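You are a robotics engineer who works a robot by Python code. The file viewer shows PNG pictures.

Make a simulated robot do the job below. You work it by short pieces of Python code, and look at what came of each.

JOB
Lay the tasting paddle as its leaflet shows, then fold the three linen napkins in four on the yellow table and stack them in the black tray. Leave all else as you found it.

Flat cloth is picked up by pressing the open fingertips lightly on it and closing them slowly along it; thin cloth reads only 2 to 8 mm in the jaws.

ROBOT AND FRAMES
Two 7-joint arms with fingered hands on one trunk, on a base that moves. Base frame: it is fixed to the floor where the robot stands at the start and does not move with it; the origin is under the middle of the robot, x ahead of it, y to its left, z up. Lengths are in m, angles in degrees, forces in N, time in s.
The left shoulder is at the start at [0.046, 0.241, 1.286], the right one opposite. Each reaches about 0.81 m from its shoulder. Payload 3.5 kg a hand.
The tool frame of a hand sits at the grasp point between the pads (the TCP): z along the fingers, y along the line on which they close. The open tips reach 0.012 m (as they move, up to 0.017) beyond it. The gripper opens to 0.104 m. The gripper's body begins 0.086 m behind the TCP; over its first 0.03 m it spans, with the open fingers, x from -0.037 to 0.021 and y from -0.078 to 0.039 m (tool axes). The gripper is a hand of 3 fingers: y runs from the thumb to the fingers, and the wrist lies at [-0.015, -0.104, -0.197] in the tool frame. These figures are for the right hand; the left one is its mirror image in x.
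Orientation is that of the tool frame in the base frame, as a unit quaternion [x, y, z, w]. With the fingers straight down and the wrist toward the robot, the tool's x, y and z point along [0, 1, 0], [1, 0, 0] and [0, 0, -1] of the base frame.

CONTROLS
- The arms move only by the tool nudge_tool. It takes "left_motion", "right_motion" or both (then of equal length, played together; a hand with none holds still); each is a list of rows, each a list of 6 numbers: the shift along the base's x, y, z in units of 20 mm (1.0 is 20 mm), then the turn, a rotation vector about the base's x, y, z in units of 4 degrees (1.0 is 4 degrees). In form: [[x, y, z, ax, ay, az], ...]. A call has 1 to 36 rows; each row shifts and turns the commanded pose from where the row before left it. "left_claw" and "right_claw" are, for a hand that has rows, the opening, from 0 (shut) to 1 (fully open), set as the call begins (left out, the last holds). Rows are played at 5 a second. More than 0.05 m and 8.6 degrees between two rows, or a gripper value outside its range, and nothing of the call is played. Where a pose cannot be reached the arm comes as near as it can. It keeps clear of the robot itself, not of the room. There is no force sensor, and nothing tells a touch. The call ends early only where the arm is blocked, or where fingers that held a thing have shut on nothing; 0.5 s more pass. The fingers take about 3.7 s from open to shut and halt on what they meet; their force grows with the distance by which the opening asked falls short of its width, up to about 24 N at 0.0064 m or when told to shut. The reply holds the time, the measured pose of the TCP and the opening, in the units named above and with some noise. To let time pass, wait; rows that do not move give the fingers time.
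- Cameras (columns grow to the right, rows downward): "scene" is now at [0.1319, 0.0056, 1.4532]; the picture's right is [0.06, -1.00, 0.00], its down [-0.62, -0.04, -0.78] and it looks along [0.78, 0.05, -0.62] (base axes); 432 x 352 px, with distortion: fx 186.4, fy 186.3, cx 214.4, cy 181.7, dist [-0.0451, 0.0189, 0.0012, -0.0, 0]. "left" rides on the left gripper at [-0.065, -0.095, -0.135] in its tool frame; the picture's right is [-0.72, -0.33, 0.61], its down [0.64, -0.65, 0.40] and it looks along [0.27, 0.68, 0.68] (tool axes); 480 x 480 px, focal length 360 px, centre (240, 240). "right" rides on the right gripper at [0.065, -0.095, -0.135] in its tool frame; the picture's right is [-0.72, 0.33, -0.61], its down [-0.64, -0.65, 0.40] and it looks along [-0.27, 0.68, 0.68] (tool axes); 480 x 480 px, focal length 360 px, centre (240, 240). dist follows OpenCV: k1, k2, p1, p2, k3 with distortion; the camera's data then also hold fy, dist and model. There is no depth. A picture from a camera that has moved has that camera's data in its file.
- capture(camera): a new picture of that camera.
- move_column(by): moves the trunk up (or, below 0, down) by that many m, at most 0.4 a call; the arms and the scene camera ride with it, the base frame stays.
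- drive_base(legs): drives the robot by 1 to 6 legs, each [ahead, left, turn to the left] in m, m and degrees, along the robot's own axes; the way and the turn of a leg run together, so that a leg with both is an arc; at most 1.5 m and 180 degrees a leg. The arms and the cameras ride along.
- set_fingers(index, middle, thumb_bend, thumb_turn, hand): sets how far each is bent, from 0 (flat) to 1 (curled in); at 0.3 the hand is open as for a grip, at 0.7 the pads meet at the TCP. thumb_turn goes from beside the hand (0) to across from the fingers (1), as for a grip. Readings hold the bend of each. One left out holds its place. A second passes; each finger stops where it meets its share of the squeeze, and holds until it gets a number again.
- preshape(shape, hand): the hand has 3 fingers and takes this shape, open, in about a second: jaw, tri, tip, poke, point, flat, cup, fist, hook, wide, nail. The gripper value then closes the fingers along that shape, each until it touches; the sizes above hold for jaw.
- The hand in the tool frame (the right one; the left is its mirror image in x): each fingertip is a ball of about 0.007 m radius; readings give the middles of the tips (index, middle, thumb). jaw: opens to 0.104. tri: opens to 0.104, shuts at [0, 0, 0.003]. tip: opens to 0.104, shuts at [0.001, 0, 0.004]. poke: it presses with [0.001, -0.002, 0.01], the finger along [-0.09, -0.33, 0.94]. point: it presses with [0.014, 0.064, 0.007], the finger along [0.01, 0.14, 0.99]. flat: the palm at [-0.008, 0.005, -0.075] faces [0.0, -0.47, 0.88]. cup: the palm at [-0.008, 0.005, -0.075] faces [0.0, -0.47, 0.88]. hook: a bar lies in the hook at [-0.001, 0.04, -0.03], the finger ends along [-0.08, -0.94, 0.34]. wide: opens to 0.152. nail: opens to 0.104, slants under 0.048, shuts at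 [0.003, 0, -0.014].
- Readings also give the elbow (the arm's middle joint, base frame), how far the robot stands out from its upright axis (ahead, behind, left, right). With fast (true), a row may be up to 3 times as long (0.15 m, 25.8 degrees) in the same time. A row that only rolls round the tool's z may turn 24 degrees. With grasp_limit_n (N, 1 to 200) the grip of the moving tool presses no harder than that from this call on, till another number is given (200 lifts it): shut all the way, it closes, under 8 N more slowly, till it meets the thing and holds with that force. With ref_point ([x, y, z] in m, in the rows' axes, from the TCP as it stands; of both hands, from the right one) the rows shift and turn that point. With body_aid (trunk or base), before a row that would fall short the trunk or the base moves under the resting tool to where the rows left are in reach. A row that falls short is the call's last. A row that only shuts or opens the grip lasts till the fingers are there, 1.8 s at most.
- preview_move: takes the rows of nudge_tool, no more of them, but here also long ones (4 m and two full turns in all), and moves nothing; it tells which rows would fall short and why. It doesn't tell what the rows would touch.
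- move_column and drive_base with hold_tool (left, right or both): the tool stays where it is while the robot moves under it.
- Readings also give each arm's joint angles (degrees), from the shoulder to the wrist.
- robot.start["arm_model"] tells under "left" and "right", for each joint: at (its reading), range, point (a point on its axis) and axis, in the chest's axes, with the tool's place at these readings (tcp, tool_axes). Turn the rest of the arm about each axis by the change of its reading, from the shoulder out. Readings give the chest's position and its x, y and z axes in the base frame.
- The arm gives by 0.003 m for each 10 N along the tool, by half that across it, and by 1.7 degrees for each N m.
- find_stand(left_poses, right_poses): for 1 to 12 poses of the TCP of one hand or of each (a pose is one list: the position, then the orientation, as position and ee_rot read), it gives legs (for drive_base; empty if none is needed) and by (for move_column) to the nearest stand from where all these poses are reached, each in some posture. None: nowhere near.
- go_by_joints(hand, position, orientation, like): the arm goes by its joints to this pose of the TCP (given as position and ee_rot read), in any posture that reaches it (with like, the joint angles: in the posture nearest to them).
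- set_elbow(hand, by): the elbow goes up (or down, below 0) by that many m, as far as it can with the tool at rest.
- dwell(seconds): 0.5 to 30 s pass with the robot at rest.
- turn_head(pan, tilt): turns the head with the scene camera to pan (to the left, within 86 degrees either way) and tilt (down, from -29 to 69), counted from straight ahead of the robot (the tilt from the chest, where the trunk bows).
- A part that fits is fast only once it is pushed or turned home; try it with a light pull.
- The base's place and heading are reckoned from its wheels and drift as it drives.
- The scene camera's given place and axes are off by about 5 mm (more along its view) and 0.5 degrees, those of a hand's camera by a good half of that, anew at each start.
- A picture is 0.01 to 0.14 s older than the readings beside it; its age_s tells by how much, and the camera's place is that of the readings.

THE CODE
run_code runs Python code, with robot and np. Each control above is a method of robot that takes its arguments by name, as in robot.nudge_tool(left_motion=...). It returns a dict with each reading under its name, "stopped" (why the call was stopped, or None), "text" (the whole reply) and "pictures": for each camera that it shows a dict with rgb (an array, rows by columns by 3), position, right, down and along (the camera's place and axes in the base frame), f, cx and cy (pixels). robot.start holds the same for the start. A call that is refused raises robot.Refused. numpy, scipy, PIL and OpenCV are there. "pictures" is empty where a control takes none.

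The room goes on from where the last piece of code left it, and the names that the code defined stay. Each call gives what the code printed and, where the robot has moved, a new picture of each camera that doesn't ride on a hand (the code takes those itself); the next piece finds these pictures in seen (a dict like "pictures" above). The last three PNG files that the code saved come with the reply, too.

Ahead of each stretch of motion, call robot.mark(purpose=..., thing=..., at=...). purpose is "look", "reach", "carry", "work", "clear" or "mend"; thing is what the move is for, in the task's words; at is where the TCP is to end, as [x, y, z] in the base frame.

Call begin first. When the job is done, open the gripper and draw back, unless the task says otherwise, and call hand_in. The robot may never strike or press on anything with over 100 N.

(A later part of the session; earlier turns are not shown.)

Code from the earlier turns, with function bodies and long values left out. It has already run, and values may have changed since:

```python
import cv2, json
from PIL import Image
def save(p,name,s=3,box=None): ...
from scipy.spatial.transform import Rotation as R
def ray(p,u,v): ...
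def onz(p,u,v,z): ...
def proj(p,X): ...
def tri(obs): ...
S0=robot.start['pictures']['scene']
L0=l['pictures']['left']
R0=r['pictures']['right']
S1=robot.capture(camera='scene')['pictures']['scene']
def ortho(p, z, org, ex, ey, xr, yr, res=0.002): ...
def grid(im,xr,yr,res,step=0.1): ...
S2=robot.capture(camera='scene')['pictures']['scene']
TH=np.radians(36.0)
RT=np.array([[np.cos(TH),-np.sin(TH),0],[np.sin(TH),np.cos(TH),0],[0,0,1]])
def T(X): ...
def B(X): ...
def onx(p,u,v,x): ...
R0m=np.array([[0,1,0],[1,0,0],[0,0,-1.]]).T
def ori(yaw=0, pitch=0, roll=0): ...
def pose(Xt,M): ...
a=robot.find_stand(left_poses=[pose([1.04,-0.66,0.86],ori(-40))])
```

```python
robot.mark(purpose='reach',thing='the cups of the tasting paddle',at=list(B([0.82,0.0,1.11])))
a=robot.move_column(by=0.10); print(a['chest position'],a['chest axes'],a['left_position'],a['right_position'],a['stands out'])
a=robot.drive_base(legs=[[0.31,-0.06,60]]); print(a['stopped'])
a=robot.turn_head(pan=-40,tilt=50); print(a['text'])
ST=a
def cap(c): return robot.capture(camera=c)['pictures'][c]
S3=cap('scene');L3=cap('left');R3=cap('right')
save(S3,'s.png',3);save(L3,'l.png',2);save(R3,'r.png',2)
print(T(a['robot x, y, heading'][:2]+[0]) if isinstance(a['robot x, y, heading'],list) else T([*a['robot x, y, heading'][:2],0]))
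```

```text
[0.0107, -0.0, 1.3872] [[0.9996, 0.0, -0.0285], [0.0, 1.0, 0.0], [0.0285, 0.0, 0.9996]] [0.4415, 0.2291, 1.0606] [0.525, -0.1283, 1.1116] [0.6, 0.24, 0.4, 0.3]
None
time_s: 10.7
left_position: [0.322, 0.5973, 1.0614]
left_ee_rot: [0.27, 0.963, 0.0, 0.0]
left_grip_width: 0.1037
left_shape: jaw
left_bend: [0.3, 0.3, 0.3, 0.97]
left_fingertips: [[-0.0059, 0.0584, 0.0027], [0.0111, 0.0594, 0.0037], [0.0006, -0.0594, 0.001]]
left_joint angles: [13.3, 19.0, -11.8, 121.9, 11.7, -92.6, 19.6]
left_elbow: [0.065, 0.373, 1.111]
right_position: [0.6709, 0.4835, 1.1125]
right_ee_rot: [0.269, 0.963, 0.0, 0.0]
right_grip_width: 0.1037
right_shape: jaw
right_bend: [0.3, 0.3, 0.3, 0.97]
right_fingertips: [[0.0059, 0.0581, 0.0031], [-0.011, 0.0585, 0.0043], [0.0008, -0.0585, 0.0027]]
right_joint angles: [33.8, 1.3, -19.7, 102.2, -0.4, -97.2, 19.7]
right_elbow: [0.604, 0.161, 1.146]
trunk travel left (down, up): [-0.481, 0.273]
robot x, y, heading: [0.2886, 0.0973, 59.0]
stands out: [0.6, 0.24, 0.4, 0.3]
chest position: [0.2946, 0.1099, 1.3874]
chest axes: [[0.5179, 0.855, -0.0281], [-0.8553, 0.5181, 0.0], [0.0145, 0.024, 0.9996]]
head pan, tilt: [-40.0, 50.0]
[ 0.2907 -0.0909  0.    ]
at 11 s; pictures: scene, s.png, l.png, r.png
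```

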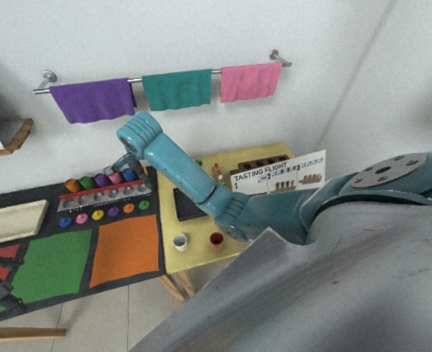

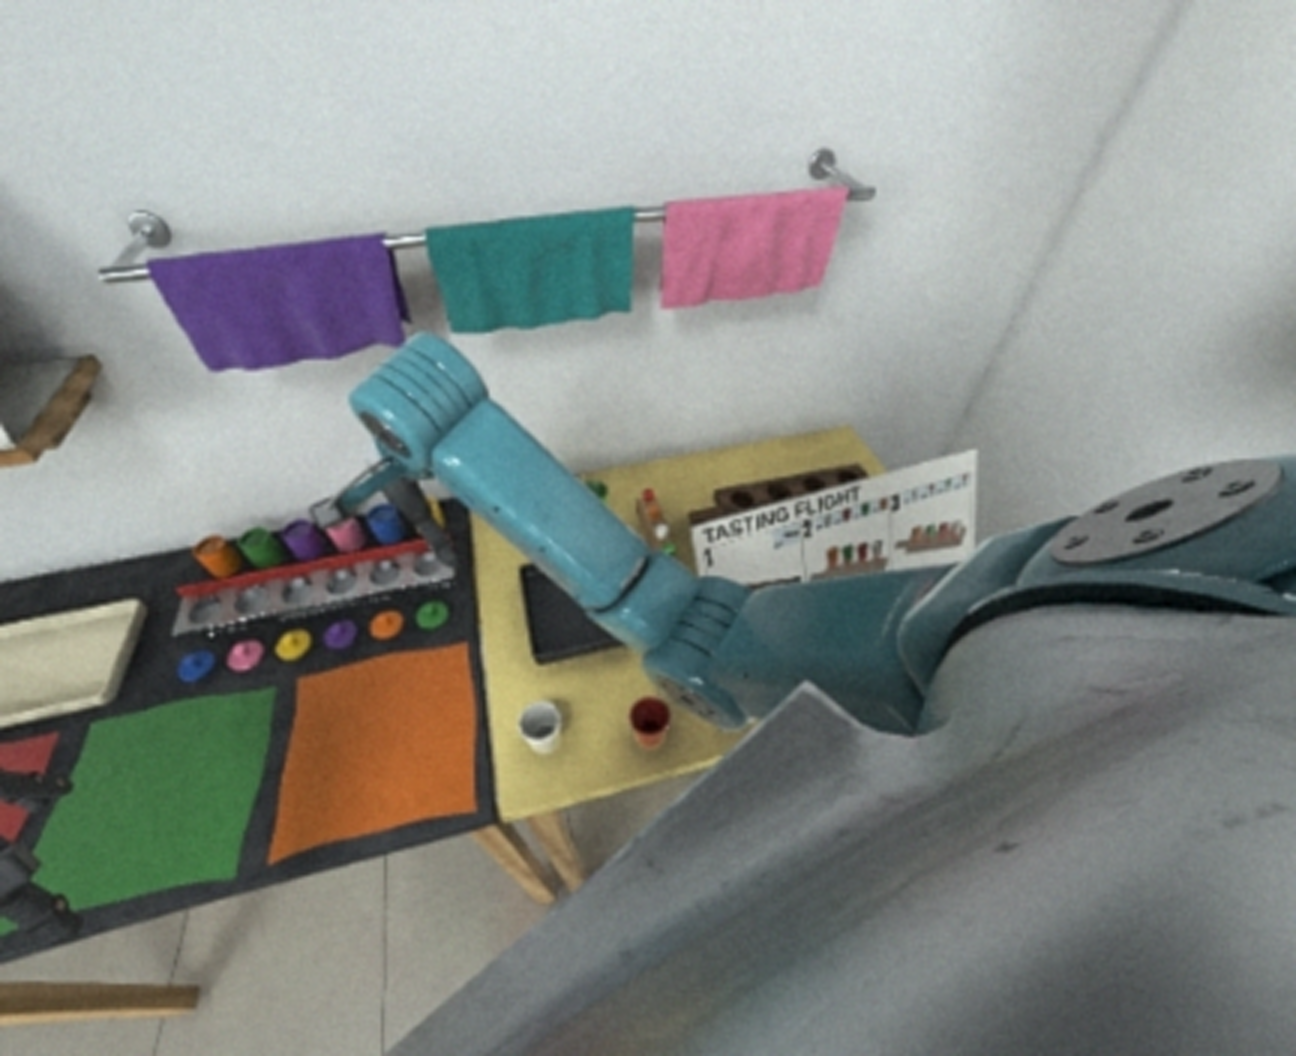

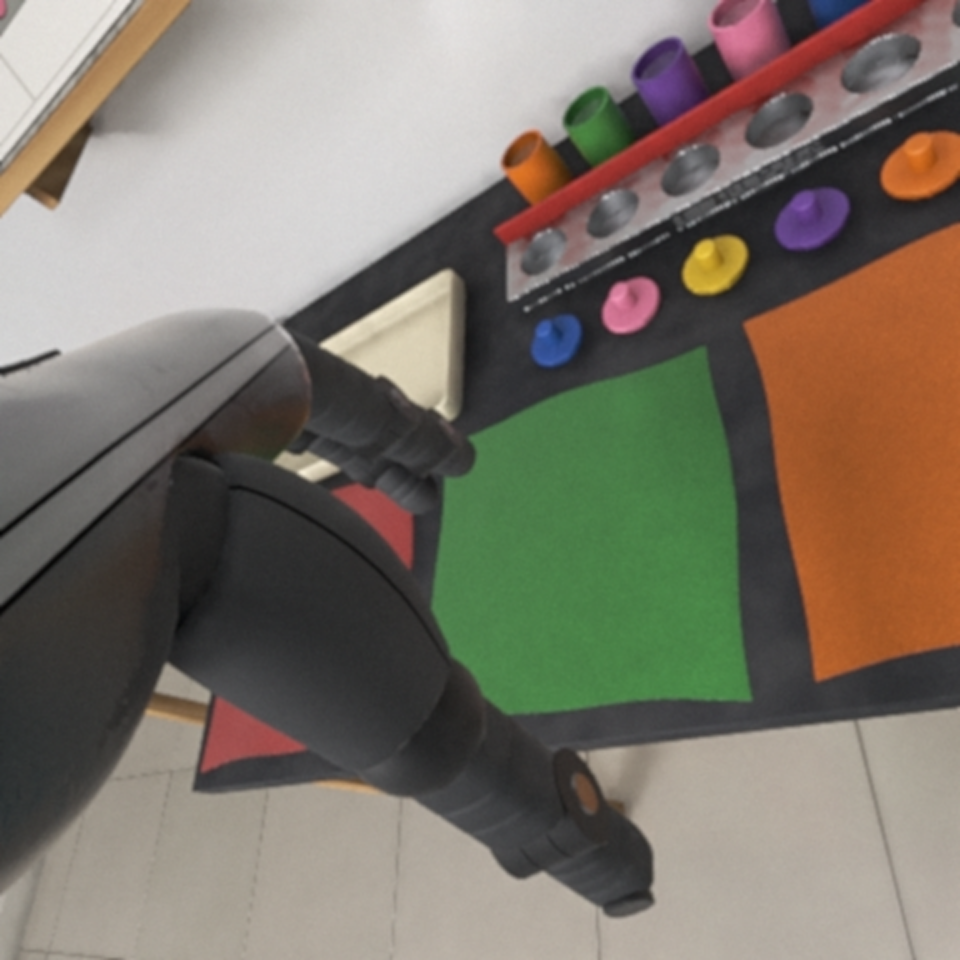

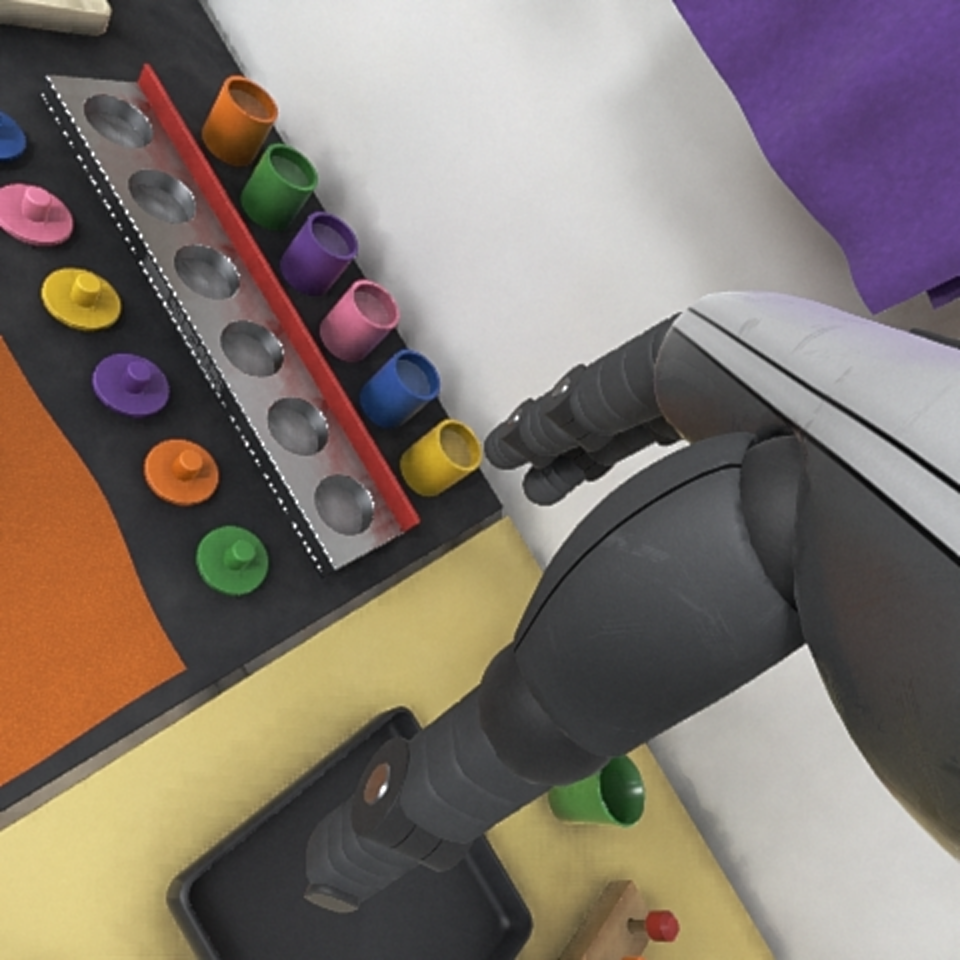

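```python
def avg(c,n=6):
    ps=[cap(c) for _ in range(n)]
    p=dict(ps[-1]); p['rgb']=np.mean([q['rgb'].astype(float) for q in ps],0).round().astype(np.uint8)
    for k in ('position','right','down','along'): p[k]=np.mean([q[k] for q in ps],0)
    return p
R3=avg('right');S3=avg('scene')
def enh(im,g=3):
    y=cv2.cvtColor(im,cv2.COLOR_RGB2GRAY).astype(float); m=cv2.GaussianBlur(y,(0,0),12)
    return np.repeat((128+(y-m)/m*128*g).clip(0,255).astype(np.uint8)[...,None],3,2)
A=R3['rgb'][0:160,340:480];Bq=R3['rgb'][210:370,0:140]
im=np.vstack([np.hstack([A,Bq]),np.hstack([enh(A,6),enh(Bq,6)])])
save(im,'a.png',4)
ex=(np.cos(TH),np.sin(TH));ey=(-np.sin(TH),np.cos(TH))
xr=(0.5,1.3);yr=(-0.9,0.35)
o1=grid(ortho(S3,0.79,(0,0),ex,ey,xr,yr,0.001),xr,yr,0.001)
Image.fromarray(o1).save('o.png')
print('white',T(onz(S3,540/3,718/3,0.855)),'red',T(tri([(S3,650/3,714/3),(S0,500/3,650/3),(L0,482/2,390/2)])[0]))
for n,a_,b_ in [('orange cloth corner',(R3,186/2,669/2),(S3,468/3,646/3)),('oc2',(L3,817/2,682/2),(S3,271/3,864/3)),('gc',(L3,751/2,700/2),(S3,237/3,877/3)),('purple corner',(R3,873/2,314/2),(S3,404/3,343/3)),('tray corner',(R3,402/2,708/2),(S3,520/3,567/3)),('rail l',(S1,678/3,246/3),(S3,101/3,275/3)),('rail r',(S0,603/3,232/3),(S3,874/3,192/3)),('mount l',(S1,702/3,234/3),(S3,150/3,229/3)),('mount r',(S0,568/3,220/3),(S3,822/3,163/3)),('leaf tr',(S0,722/3,399/3),(S3,976/3,451/3)),('leaf tl',(L0,144/2,37/2),(S3,693/3,526/3))]:
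    X,e=tri([a_,b_]);print(n,T(X),e)
for u,v in [(742,498),(780,492),(816,486),(852,479)]: print('well',T(onz(S3,u/3,v/3,0.815)))
save(S3,'b.png',8,(200,135,340,200))
```

```text
white [ 0.7027 -0.0626  0.855 ] red [ 0.6737 -0.1928  0.8378]
orange cloth corner [0.9081 0.03   0.7459] [0.0033, 0.0033]
oc2 [0.6542 0.291  0.7766] [0.0035, 0.0035]
gc [0.6506 0.3275 0.7787] [0.0038, 0.0038]
purple corner [ 1.0995 -0.0063  1.1638] [0.0021, 0.0021]
tray corner [ 0.9972 -0.0768  0.8024] [0.0019, 0.0019]
rail l [1.1772 0.2996 1.265 ] [0.0037, 0.0037]
rail r [ 1.0197 -0.5792  1.3013] [0.0097, 0.0097]
mount l [1.337  0.294  1.2595] [0.0065, 0.0065]
mount r [ 1.1181 -0.5636  1.3079] [0.0086, 0.0086]
leaf tr [ 0.7873 -0.6665  1.0695] [0.0073, 0.0073]
leaf tl [ 0.8016 -0.2873  1.0408] [0.0051, 0.0051]
well [ 1.0231 -0.4872  0.815 ]
well [ 1.0168 -0.5605  0.815 ]
well [ 1.0115 -0.6321  0.815 ]
well [ 1.0085 -0.7069  0.815 ]
at 11 s; pictures: a.png, o.png, b.png
```

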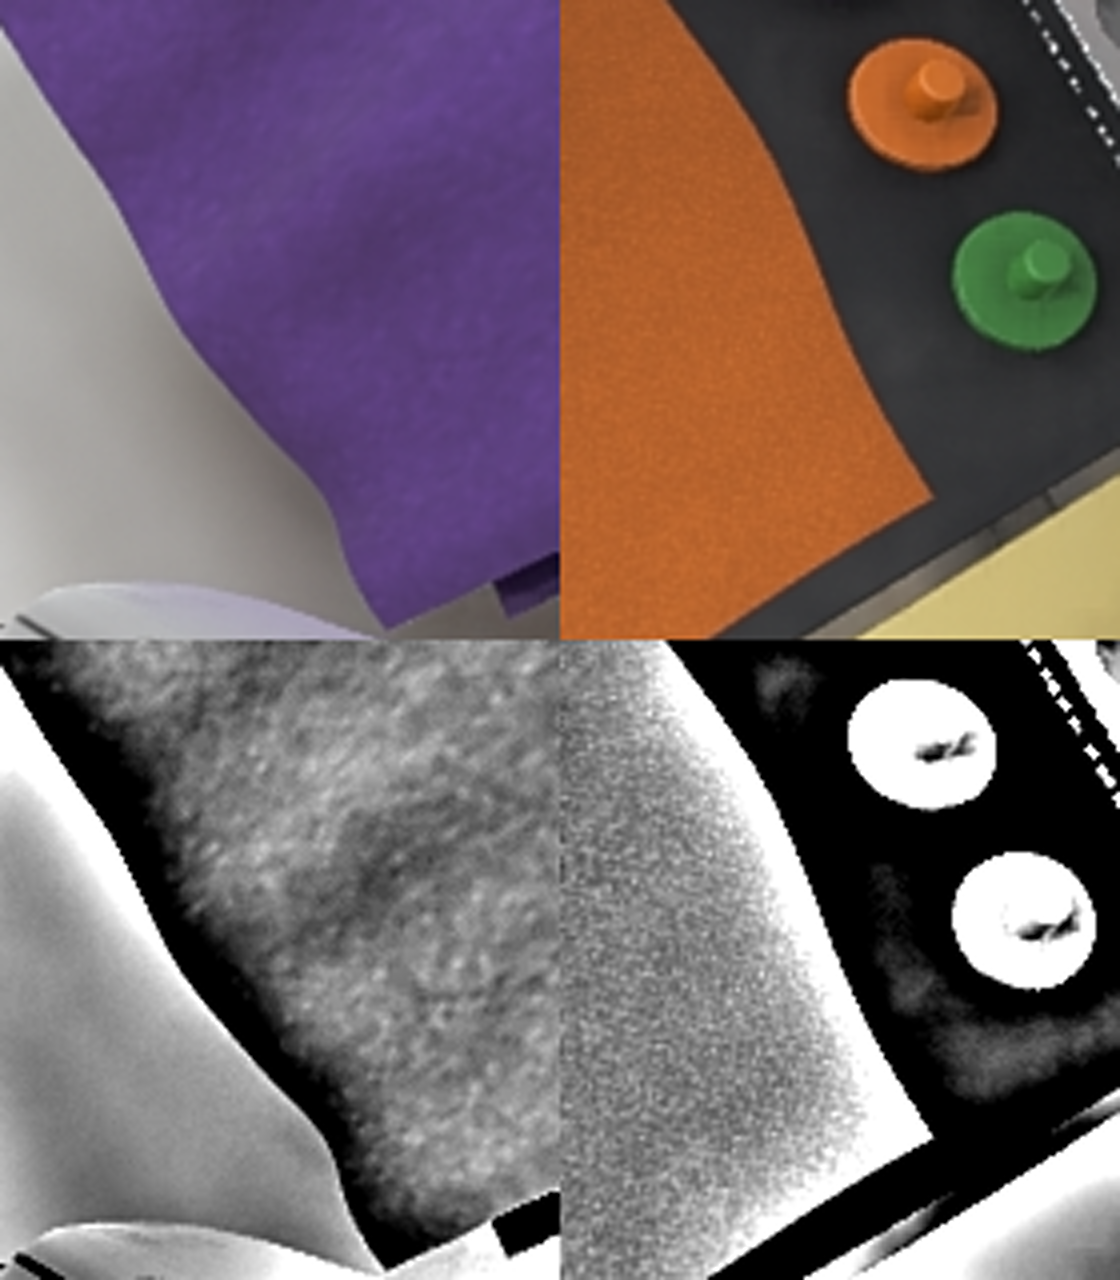

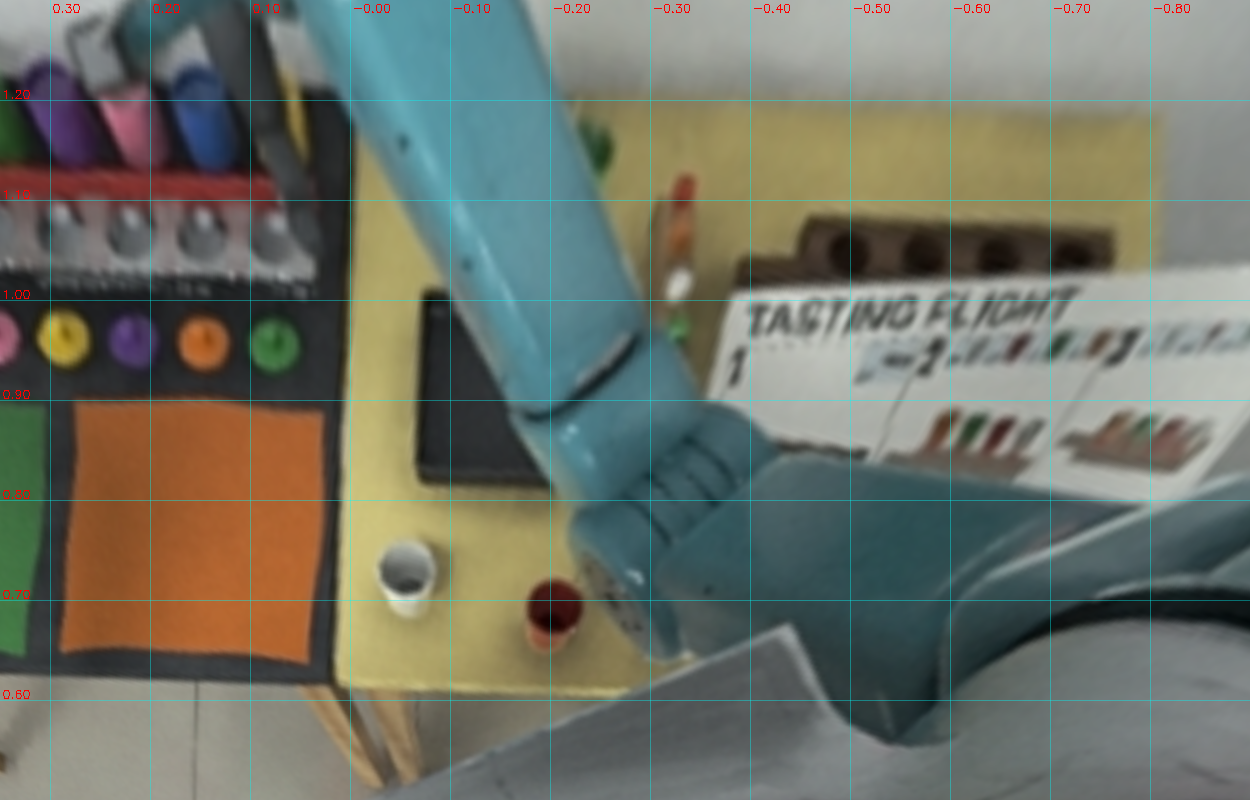

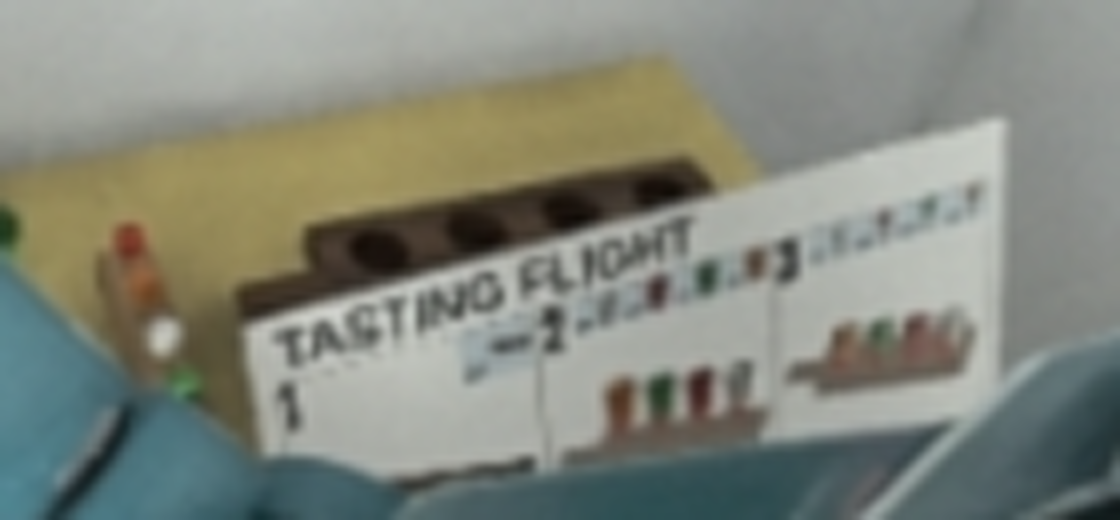

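```python
AM=robot.start['arm_model']
from scipy.optimize import least_squares
def fk(h,q,full=False):
    m=AM[h];Rr=np.eye(3);t=np.zeros(3);pts=[]
    for i in range(7):
        ax=np.array(m['axis'][i],float);ax/=np.linalg.norm(ax);p=np.array(m['point'][i])
        pts.append(Rr@p+t)
        Ri=R.from_rotvec(ax*np.radians(q[i]-m['at'][i])).as_matrix()
        t=Rr@(p-Ri@p)+t;Rr=Rr@Ri
    P=Rr@np.array(m['tcp'])+t;M=Rr@np.array(m['tool_axes']).T
    return (P,M,np.array(pts)) if full else (P,M)
def chest(st): # in table frame
    return T(st['chest position']),RT.T@np.array(st['chest axes']).T
c,C=chest(ST)
for h in ('left','right'):
    P,M,pts=fk(h,ST[h+'_joint angles'],True); print(c+C@P,T(ST[h+'_position']),c+C@pts[3],T(ST[h+'_elbow']))
    print(M.T@(pts[5]-P), np.linalg.norm(pts[3]-pts[1]),np.linalg.norm(pts[5]-pts[3]))
def ik(h,Pt,Mt,cC,q0,elbow_z=None,w=0.0005):
    c,C=cC;Pc=C.T@(np.array(Pt)-c);Mc=C.T@Mt
    rg=np.array(AM[h]['range']);q0=np.clip(np.array(q0,float),rg[:,0]+2.1,rg[:,1]-2.1)
    def f(q):
        P,M,pts=fk(h,q,True)
        r=[(P-Pc)*100,R.from_matrix(M@Mc.T).as_rotvec()*20,(q-q0)*w]
        if elbow_z is not None: r.append([((c+C@pts[3])[2]-elbow_z)*3])
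        return np.concatenate(r)
    s=least_squares(f,q0,bounds=(rg[:,0]+2,rg[:,1]-2))
    P,M,pts=fk(h,s.x,True)
    return s.x,np.linalg.norm(P-Pc),np.degrees(R.from_matrix(M@Mc.T).magnitude()),(C@pts.T).T+c
def segd(a,b,c_,d):
    s=np.linspace(0,1,25)[:,None];A=a+(b-a)*s;u=(d-c_);t=np.clip((A-c_)@u/(u@u),0,1)[:,None]
    return np.linalg.norm(A-(c_+t*u),axis=1).min()
LT=np.array([0.80,-0.28,1.048]);LR=np.array([0.80,-0.69,1.048])
def clear(pts): return min(segd(pts[3],pts[5],LT,LR),segd(pts[1],pts[3],LT,LR))
def mk(x,y,hd,z=1.387,tilt=1.6,fw=0.011):
    Rz=R.from_euler('z',hd,degrees=True).as_matrix()
    return np.array([x,y,z])+Rz@np.array([fw,0,0]),Rz@R.from_euler('y',tilt,degrees=True).as_matrix()
q0=ST['right_joint angles']
for stand in [(0.40,-0.20,23),(0.38,-0.18,23),(0.40,-0.20,10),(0.40,-0.2,23,1.34,2.8,0.018)]:
    cC=mk(*stand);print(stand)
    for X,yaw in [((1.01,-0.707,0.845),-15),((1.01,-0.707,0.845),-35),((1.02,-0.487,0.845),0),((0.97,-0.707,0.85),-60),((0.97,-0.707,0.85),-90),((0.98,-0.487,0.85),-90),((0.98,-0.487,0.85),90),((0.69,-0.06,0.83),60),((1.10,-0.13,0.83),20)]:
        for ez in (None,1.25):
            q,e,er,pts=ik('right',X,ori(yaw),cC,q0,ez); print(X,yaw,q.round(),round(e,3),round(er,1),'elb',pts[3].round(2),'clr',round(clear(pts),3))
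for P in ([pose([1.01,-0.707,0.845],ori(-15))],[pose([1.01,-0.707,0.845],ori(-40))],[pose([0.97,-0.707,0.845],ori(-90))]):
    a=robot.find_stand(right_poses=P); print(a['text'])
    if a['legs']:
        lg=a['legs'][0];hd=np.radians(59);print(T([0.2886+lg[0]*np.cos(hd)-lg[1]*np.sin(hd),0.0973+lg[0]*np.sin(hd)+lg[1]*np.cos(hd),0]))
```

```text
[ 0.5833 -0.2248  1.146 ]
[-0.015  -0.1044 -0.1973] 0.30295113402013396 0.2798753717843168
(0.4, -0.2, 23)
(1.01, -0.707, 0.845) -15 [ 29.  43.  21.  11.  53. -25. -38.] 0.004 0.7 elb [ 0.72 -0.56  1.21] clr 0.065
(1.01, -0.707, 0.845) -15 [ 30.  42.  24.  11.  50. -25. -39.] 0.004 0.7 elb [ 0.72 -0.56  1.21] clr 0.065
(1.01, -0.707, 0.845) -35 [ 24.  41.   9.  24.  21. -28.  23.] 0.0 0.0 elb [ 0.7  -0.55  1.19] clr 0.061
(1.01, -0.707, 0.845) -35 [  43.   53. -105.   24.   90.  -11.   56.] 0.0 0.0 elb [ 0.73 -0.56  1.23] clr 0.078
(1.02, -0.487, 0.845) 0 [ 12.  28.   6.  60.  22. -40.   7.] 0.0 0.0 elb [ 0.65 -0.51  1.13] clr 0.032
(1.02, -0.487, 0.845) 0 [ 45.  56. -90.  60.  25. -20.  83.] 0.0 0.0 elb [ 0.74 -0.57  1.25] clr 0.083
(0.97, -0.707, 0.85) -60 [ 12.  34.  20.  47.  -5. -51.  61.] 0.0 0.0 elb [ 0.66 -0.54  1.15] clr 0.04
(0.97, -0.707, 0.85) -60 [ 33.  61. -77.  47.  42. -39. 106.] 0.0 0.0 elb [ 0.71 -0.6   1.25] clr 0.074
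(0.97, -0.707, 0.85) -90 [ 36.  38.  -6.  15.  -4. -56.  96.] 0.0 0.0 elb [ 0.74 -0.51  1.2 ] clr 0.091
(0.97, -0.707, 0.85) -90 [ 42.  36.  17.   6. -29. -51.  95.] 0.0 0.0 elb [ 0.76 -0.51  1.22] clr 0.101
(0.98, -0.487, 0.85) -90 [ 30.  17.  -0.  45. -21. -84. 108.] 0.0 0.0 elb [ 0.71 -0.43  1.15] clr 0.058
(0.98, -0.487, 0.85) -90 [  61.   36. -113.   45.   69.  -69.  142.] 0.0 0.0 elb [ 0.78 -0.47  1.24] clr 0.121
(0.98, -0.487, 0.85) 90 [  42.   35.    0.   11.   66.  -73. -122.] 0.013 3.8 elb [ 0.76 -0.5   1.22] clr 0.11
(0.98, -0.487, 0.85) 90 [  42.   35.    1.   11.   66.  -73. -122.] 0.013 3.8 elb [ 0.76 -0.5   1.22] clr 0.11
(0.69, -0.06, 0.83) 60 [  3.   7. -47.  88.  -2. -48.  12.] 0.0 0.0 elb [ 0.55 -0.41  1.08] clr 0.184
(0.69, -0.06, 0.83) 60 [  68.    0. -143.   88.    3.  -47.  118.] 0.0 0.0 elb [ 0.76 -0.29  1.25] clr 0.14
(1.1, -0.13, 0.83) 20 [ 51.   1. -34.  11.  10. -18.  26.] 0.053 5.9 elb [ 0.74 -0.3   1.21] clr 0.096
(1.1, -0.13, 0.83) 20 [ 51.   1. -34.  11.  10. -18.  26.] 0.053 5.9 elb [ 0.74 -0.3   1.21] clr 0.096
(0.38, -0.18, 23)
(1.01, -0.707, 0.845) -15 [ 30.  43.  22.  11.  50. -23. -37.] 0.022 3.4 elb [ 0.7  -0.54  1.21] clr 0.058
(1.01, -0.707, 0.845) -15 [ 30.  43.  22.  11.  50. -23. -37.] 0.022 3.4 elb [ 0.7  -0.54  1.21] clr 0.058
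(1.01, -0.707, 0.845) -35 [ 32.  41.  17.  11.  17. -21.  13.] 0.016 2.1 elb [ 0.71 -0.52  1.21] clr 0.064
(1.01, -0.707, 0.845) -35 [ 33.  41.  16.  11.  18. -21.  13.] 0.016 2.1 elb [ 0.71 -0.52  1.21] clr 0.065
(1.02, -0.487, 0.845) 0 [ 18.  30.   5.  50.  28. -37.  -0.] 0.0 0.0 elb [ 0.66 -0.49  1.14] clr 0.037
(1.02, -0.487, 0.845) 0 [ 49.  53. -96.  50.  38. -13.  73.] 0.0 0.0 elb [ 0.73 -0.54  1.25] clr 0.081
(0.97, -0.707, 0.85) -60 [ 23.  40.   8.  29.   0. -42.  63.] 0.0 0.0 elb [ 0.68 -0.53  1.18] clr 0.054
(0.97, -0.707, 0.85) -60 [  45.   54. -104.   29.   69.  -29.   95.] 0.0 0.0 elb [ 0.71 -0.55  1.24] clr 0.073
(0.97, -0.707, 0.85) -90 [ 38.  39.  -8.  11.  -2. -51.  95.] 0.014 2.9 elb [ 0.73 -0.5   1.21] clr 0.086
(0.97, -0.707, 0.85) -90 [ 38.  39.  -9.  11.  -1. -51.  95.] 0.014 2.9 elb [ 0.73 -0.5   1.21] clr 0.086
(0.98, -0.487, 0.85) -90 [ 37.  20.  -6.  32. -17. -78. 109.] 0.0 0.0 elb [ 0.72 -0.41  1.17] clr 0.073
(0.98, -0.487, 0.85) -90 [  62.   31. -124.   32.   82.  -63.  133.] 0.0 0.0 elb [ 0.76 -0.42  1.24] clr 0.114
(0.98, -0.487, 0.85) 90 [  42.   37.   -3.   11.   69.  -71. -122.] 0.023 6.8 elb [ 0.74 -0.48  1.22] clr 0.105
(0.98, -0.487, 0.85) 90 [  42.   37.   -4.   11.   70.  -71. -122.] 0.023 6.8 elb [ 0.74 -0.48  1.22] clr 0.105
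(0.69, -0.06, 0.83) 60 [  3.  10. -44.  90.   2. -47.   9.] 0.0 0.0 elb [ 0.54 -0.41  1.09] clr 0.186
(0.69, -0.06, 0.83) 60 [  68.    6. -142.   90.   -0.  -45.  116.] 0.0 0.0 elb [ 0.76 -0.3   1.25] clr 0.142
(1.1, -0.13, 0.83) 20 [ 51.   3. -28.  11.  11. -17.  20.] 0.06 6.6 elb [ 0.73 -0.29  1.21] clr 0.094
(1.1, -0.13, 0.83) 20 [ 51.   3. -28.  11.  11. -17.  20.] 0.06 6.6 elb [ 0.73 -0.29  1.21] clr 0.094
(0.4, -0.2, 10)
(1.01, -0.707, 0.845) -15 [ 42.  31.  10.  11.  37. -22. -28.] 0.023 3.4 elb [ 0.68 -0.56  1.21] clr 0.054
(1.01, -0.707, 0.845) -15 [ 42.  31.  10.  11.  37. -22. -28.] 0.023 3.4 elb [ 0.69 -0.56  1.21] clr 0.054
(1.01, -0.707, 0.845) -35 [ 44.  29.  12.  11.  -2. -22.  22.] 0.019 2.5 elb [ 0.69 -0.54  1.21] clr 0.06
(1.01, -0.707, 0.845) -35 [ 44.  29.  11.  11.  -1. -22.  22.] 0.019 2.5 elb [ 0.69 -0.54  1.21] clr 0.06
(1.02, -0.487, 0.845) 0 [ 33.  18.  -8.  39.  21. -34.  -0.] 0.0 0.0 elb [ 0.66 -0.49  1.16] clr 0.042
(1.02, -0.487, 0.845) 0 [  63.   31. -122.   39.   55.  -10.   70.] 0.0 0.0 elb [ 0.72 -0.53  1.24] clr 0.079
(0.97, -0.707, 0.85) -60 [ 42.  29. -11.  16.  -6. -39.  68.] 0.0 0.0 elb [ 0.69 -0.54  1.2 ] clr 0.061
(0.97, -0.707, 0.85) -60 [ 48.  27.   9.   6. -28. -33.  67.] 0.0 0.0 elb [ 0.71 -0.53  1.22] clr 0.068
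(0.97, -0.707, 0.85) -90 [ 47.  24.   5.  11. -29. -52.  96.] 0.02 4.2 elb [ 0.71 -0.52  1.22] clr 0.08
(0.97, -0.707, 0.85) -90 [ 47.  24.   5.  11. -29. -52.  96.] 0.02 4.2 elb [ 0.71 -0.52  1.22] clr 0.08
(0.98, -0.487, 0.85) -90 [ 51.   4.  -4.  11. -33. -68. 113.] 0.009 2.4 elb [ 0.72 -0.41  1.21] clr 0.09
(0.98, -0.487, 0.85) -90 [ 51.   4.  -4.  11. -32. -68. 113.] 0.009 2.4 elb [ 0.72 -0.41  1.21] clr 0.09
(0.98, -0.487, 0.85) 90 [  50.   24.  -16.   11.   69.  -67. -118.] 0.03 8.5 elb [ 0.72 -0.5   1.22] clr 0.098
(0.98, -0.487, 0.85) 90 [  50.   24.  -17.   11.   69.  -67. -118.] 0.03 8.5 elb [ 0.72 -0.5   1.22] clr 0.098
(0.69, -0.06, 0.83) 60 [  8.  -0. -53.  79.   4. -46.   3.] 0.0 0.0 elb [ 0.52 -0.4   1.09] clr 0.19
(0.69, -0.06, 0.83) 60 [  68.  -10. -144.   79.    6.  -37.  110.] 0.0 0.0 elb [ 0.72 -0.32  1.25] clr 0.151
(1.1, -0.13, 0.83) 20 [ 52. -10. -31.  11.   0. -16.  25.] 0.093 9.4 elb [ 0.7  -0.32  1.22] clr 0.078
(1.1, -0.13, 0.83) 20 [ 52. -10. -31.  11.   0. -16.  25.] 0.093 9.4 elb [ 0.7  -0.32  1.22] clr 0.078
(0.4, -0.2, 23, 1.34, 2.8, 0.018)
(1.01, -0.707, 0.845) -15 [ 13.  41.  28.  44.  38. -41. -14.] 0.0 0.0 elb [ 0.67 -0.57  1.13] clr 0.03
(1.01, -0.707, 0.845) -15 [ 44.  69. -95.  44. 116.  -6.   6.] 0.0 0.0 elb [ 0.72 -0.62  1.23] clr 0.071
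(1.01, -0.707, 0.845) -35 [ 12.  38.  25.  50.  15. -45.  24.] 0.0 0.0 elb [ 0.66 -0.56  1.12] clr 0.028
(1.01, -0.707, 0.845) -35 [  51.   68. -103.   50.   51.  -19.   89.] 0.0 0.0 elb [ 0.73 -0.62  1.24] clr 0.08
(1.02, -0.487, 0.845) 0 [  9.  27.  13.  74.  20. -51.   6.] 0.0 0.0 elb [ 0.64 -0.51  1.08] clr 0.009
(1.02, -0.487, 0.845) 0 [  59.   64. -104.   74.   25.  -25.   90.] 0.0 0.0 elb [ 0.75 -0.59  1.25] clr 0.085
(0.97, -0.707, 0.85) -60 [  9.  31.  31.  64.  -6. -61.  53.] 0.0 0.0 elb [ 0.64 -0.54  1.09] clr 0.017
(0.97, -0.707, 0.85) -60 [ 40.  72. -83.  64.  43. -45. 111.] 0.0 0.0 elb [ 0.71 -0.63  1.25] clr 0.074
(0.97, -0.707, 0.85) -90 [ 21.  35.  18.  49. -12. -75.  86.] 0.0 0.0 elb [ 0.69 -0.53  1.12] clr 0.04
(0.97, -0.707, 0.85) -90 [  62.   61. -115.   49.   71.  -55.  124.] 0.0 0.0 elb [ 0.76 -0.58  1.24] clr 0.108
(0.98, -0.487, 0.85) -90 [ 26.  15.   7.  63. -26. -95.  99.] 0.0 0.0 elb [ 0.69 -0.43  1.08] clr 0.021
(0.98, -0.487, 0.85) -90 [  73.   43. -121.   63.   71.  -73.  148.] 0.0 0.0 elb [ 0.8  -0.5   1.25] clr 0.127
(0.98, -0.487, 0.85) 90 [  41.   35.   19.   22.   49.  -85. -116.] 0.0 0.0 elb [ 0.76 -0.5   1.16] clr 0.085
(0.98, -0.487, 0.85) 90 [  57.   48. -104.   23.  162.  -66. -121.] 0.0 0.0 elb [ 0.77 -0.53  1.2 ] clr 0.111
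(0.69, -0.06, 0.83) 60 [  3.   9. -47. 100.  -2. -57.  13.] 0.0 0.0 elb [ 0.56 -0.42  1.04] clr 0.183
(0.69, -0.06, 0.83) 60 [  79.   -1. -145.  100.    7.  -52.  121.] 0.0 0.0 elb [ 0.78 -0.27  1.24] clr 0.136
(1.1, -0.13, 0.83) 20 [ 57.   1. -40.  11.  21. -24.  22.] 0.025 3.5 elb [ 0.76 -0.3   1.18] clr 0.091
(1.1, -0.13, 0.83) 20 [ 57.   1. -40.  11.  21. -24.  22.] 0.025 3.5 elb [ 0.76 -0.3   1.18] clr 0.091
legs: [[0.075, -0.15, 0.0]]
by: -0.2
[ 0.4183 -0.1997  0.    ]
legs: [[0.075, -0.15, 0.0]]
by: -0.2
[ 0.4183 -0.1997  0.    ]
legs: [[0.075, -0.15, 0.0]]
by: -0.2
[ 0.4183 -0.1997  0.    ]
at 11 s; pictures: scene
```

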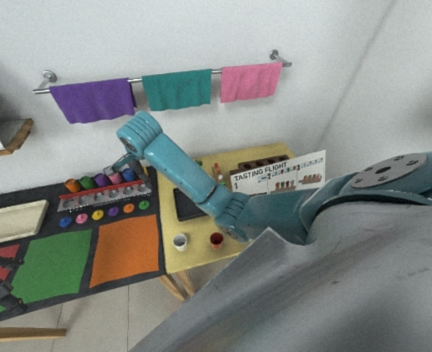

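```python
def stand_of(a,st):
    if a['legs'] is None: return None
    x,y,hd=st['robot x, y, heading']
    for lg in a['legs']:
        h=np.radians(hd);x+=lg[0]*np.cos(h)-lg[1]*np.sin(h);y+=lg[0]*np.sin(h)+lg[1]*np.cos(h);hd+=lg[2]
    return T([x,y,0])[:2].round(3),round(hd-36,1),a['by']
for X,yw in [((1.05,-0.75,0.85),-30),((1.09,-0.75,0.85),-30),((1.13,-0.78,0.85),-30),((1.18,-0.78,0.85),-30),((1.2,-0.5,0.85),0),((1.2,-0.5,1.3),0),((1.15,-0.7,1.3),0),((0.9,-0.9,1.1),-50),((0.7,-1.0,1.1),-60)]:
    a=robot.find_stand(right_poses=[pose(X,ori(yw))]); print(X,stand_of(a,ST),a['text'][:80])
```

```text
(1.05, -0.75, 0.85) (array([ 0.418, -0.2  ]), 23.0, -0.3) legs: [[0.075, -0.15, 0.0]]
by: -0.3
(1.09, -0.75, 0.85) (array([ 0.418, -0.2  ]), 23.0, -0.3) legs: [[0.075, -0.15, 0.0]]
by: -0.3
(1.13, -0.78, 0.85) None legs: None
by: None
(1.18, -0.78, 0.85) None legs: None
by: None
(1.2, -0.5, 0.85) (array([ 0.418, -0.2  ]), 38.0, -0.3) legs: [[0.075, -0.15, 0.0], [0.0, 0.0, 15.0]]
by: -0.3
(1.2, -0.5, 1.3) (array([ 0.418, -0.2  ]), 53.0, 0.1) legs: [[0.075, -0.15, 0.0], [0.0, 0.0, 30.0]]
by: 0.1
(1.15, -0.7, 1.3) None legs: None
by: None
(0.9, -0.9, 1.1) (array([ 0.418, -0.2  ]), 23.0, -0.1) legs: [[0.075, -0.15, 0.0]]
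by: -0.1
(0.7, -1.0, 1.1) (array([ 0.349, -0.229]), 23.0, -0.1) legs: [[0.0, -0.15, 0.0]]
by: -0.1
at 11 s; pictures: scene
```

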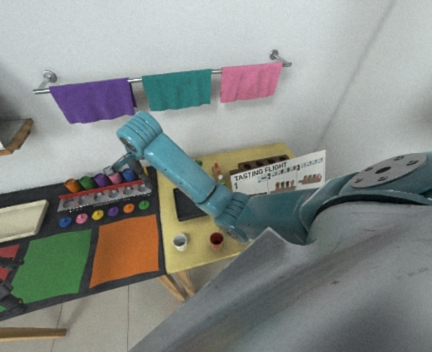

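```python
robot.mark(purpose='reach',thing='the cups of the tasting paddle',at=list(B([0.91,0.02,1.11])))
a=robot.drive_base(legs=[[0.052,-0.157,15]]); print(a['stopped'],a['text']);ST=a
print(T([*a['robot x, y, heading'][:2],0]))
S4=avg('scene');L4=avg('left');R4=avg('right')
save(S4,'s.png',3);save(L4,'l.png',2);save(R4,'r.png',2)
```

```text
None time_s: 12.5
left_position: [0.362, 0.5735, 1.0614]
left_ee_rot: [0.144, 0.99, 0.0, 0.0]
left_grip_width: 0.1037
left_shape: jaw
left_bend: [0.3, 0.3, 0.3, 0.97]
left_fingertips: [[-0.0059, 0.0584, 0.0027], [0.0111, 0.0594, 0.0037], [0.0006, -0.0594, 0.001]]
left_joint angles: [13.3, 19.0, -11.8, 121.9, 11.7, -92.6, 19.6]
left_elbow: [0.169, 0.291, 1.111]
right_position: [0.7283, 0.5518, 1.1124]
right_ee_rot: [0.143, 0.99, 0.0, 0.0]
right_grip_width: 0.1037
right_shape: jaw
right_bend: [0.3, 0.3, 0.3, 0.97]
right_fingertips: [[0.0059, 0.0581, 0.0031], [-0.011, 0.0585, 0.0043], [0.0008, -0.0585, 0.0027]]
right_joint angles: [33.8, 1.3, -19.7, 102.2, -0.4, -97.2, 19.7]
right_elbow: [0.744, 0.223, 1.146]
trunk travel left (down, up): [-0.481, 0.273]
robot x, y, heading: [0.4565, 0.086, 73.5]
stands out: [0.6, 0.24, 0.4, 0.3]
chest position: [0.4589, 0.0951, 1.3874]
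chest axes: [[0.2846, 0.9582, -0.0282], [-0.9586, 0.2848, 0.0004], [0.0084, 0.027, 0.9996]]
head pan, tilt: [-40.0, 50.0]
[ 0.4199 -0.1987  0.    ]
at 13 s; pictures: scene, s.png, l.png, r.png
```

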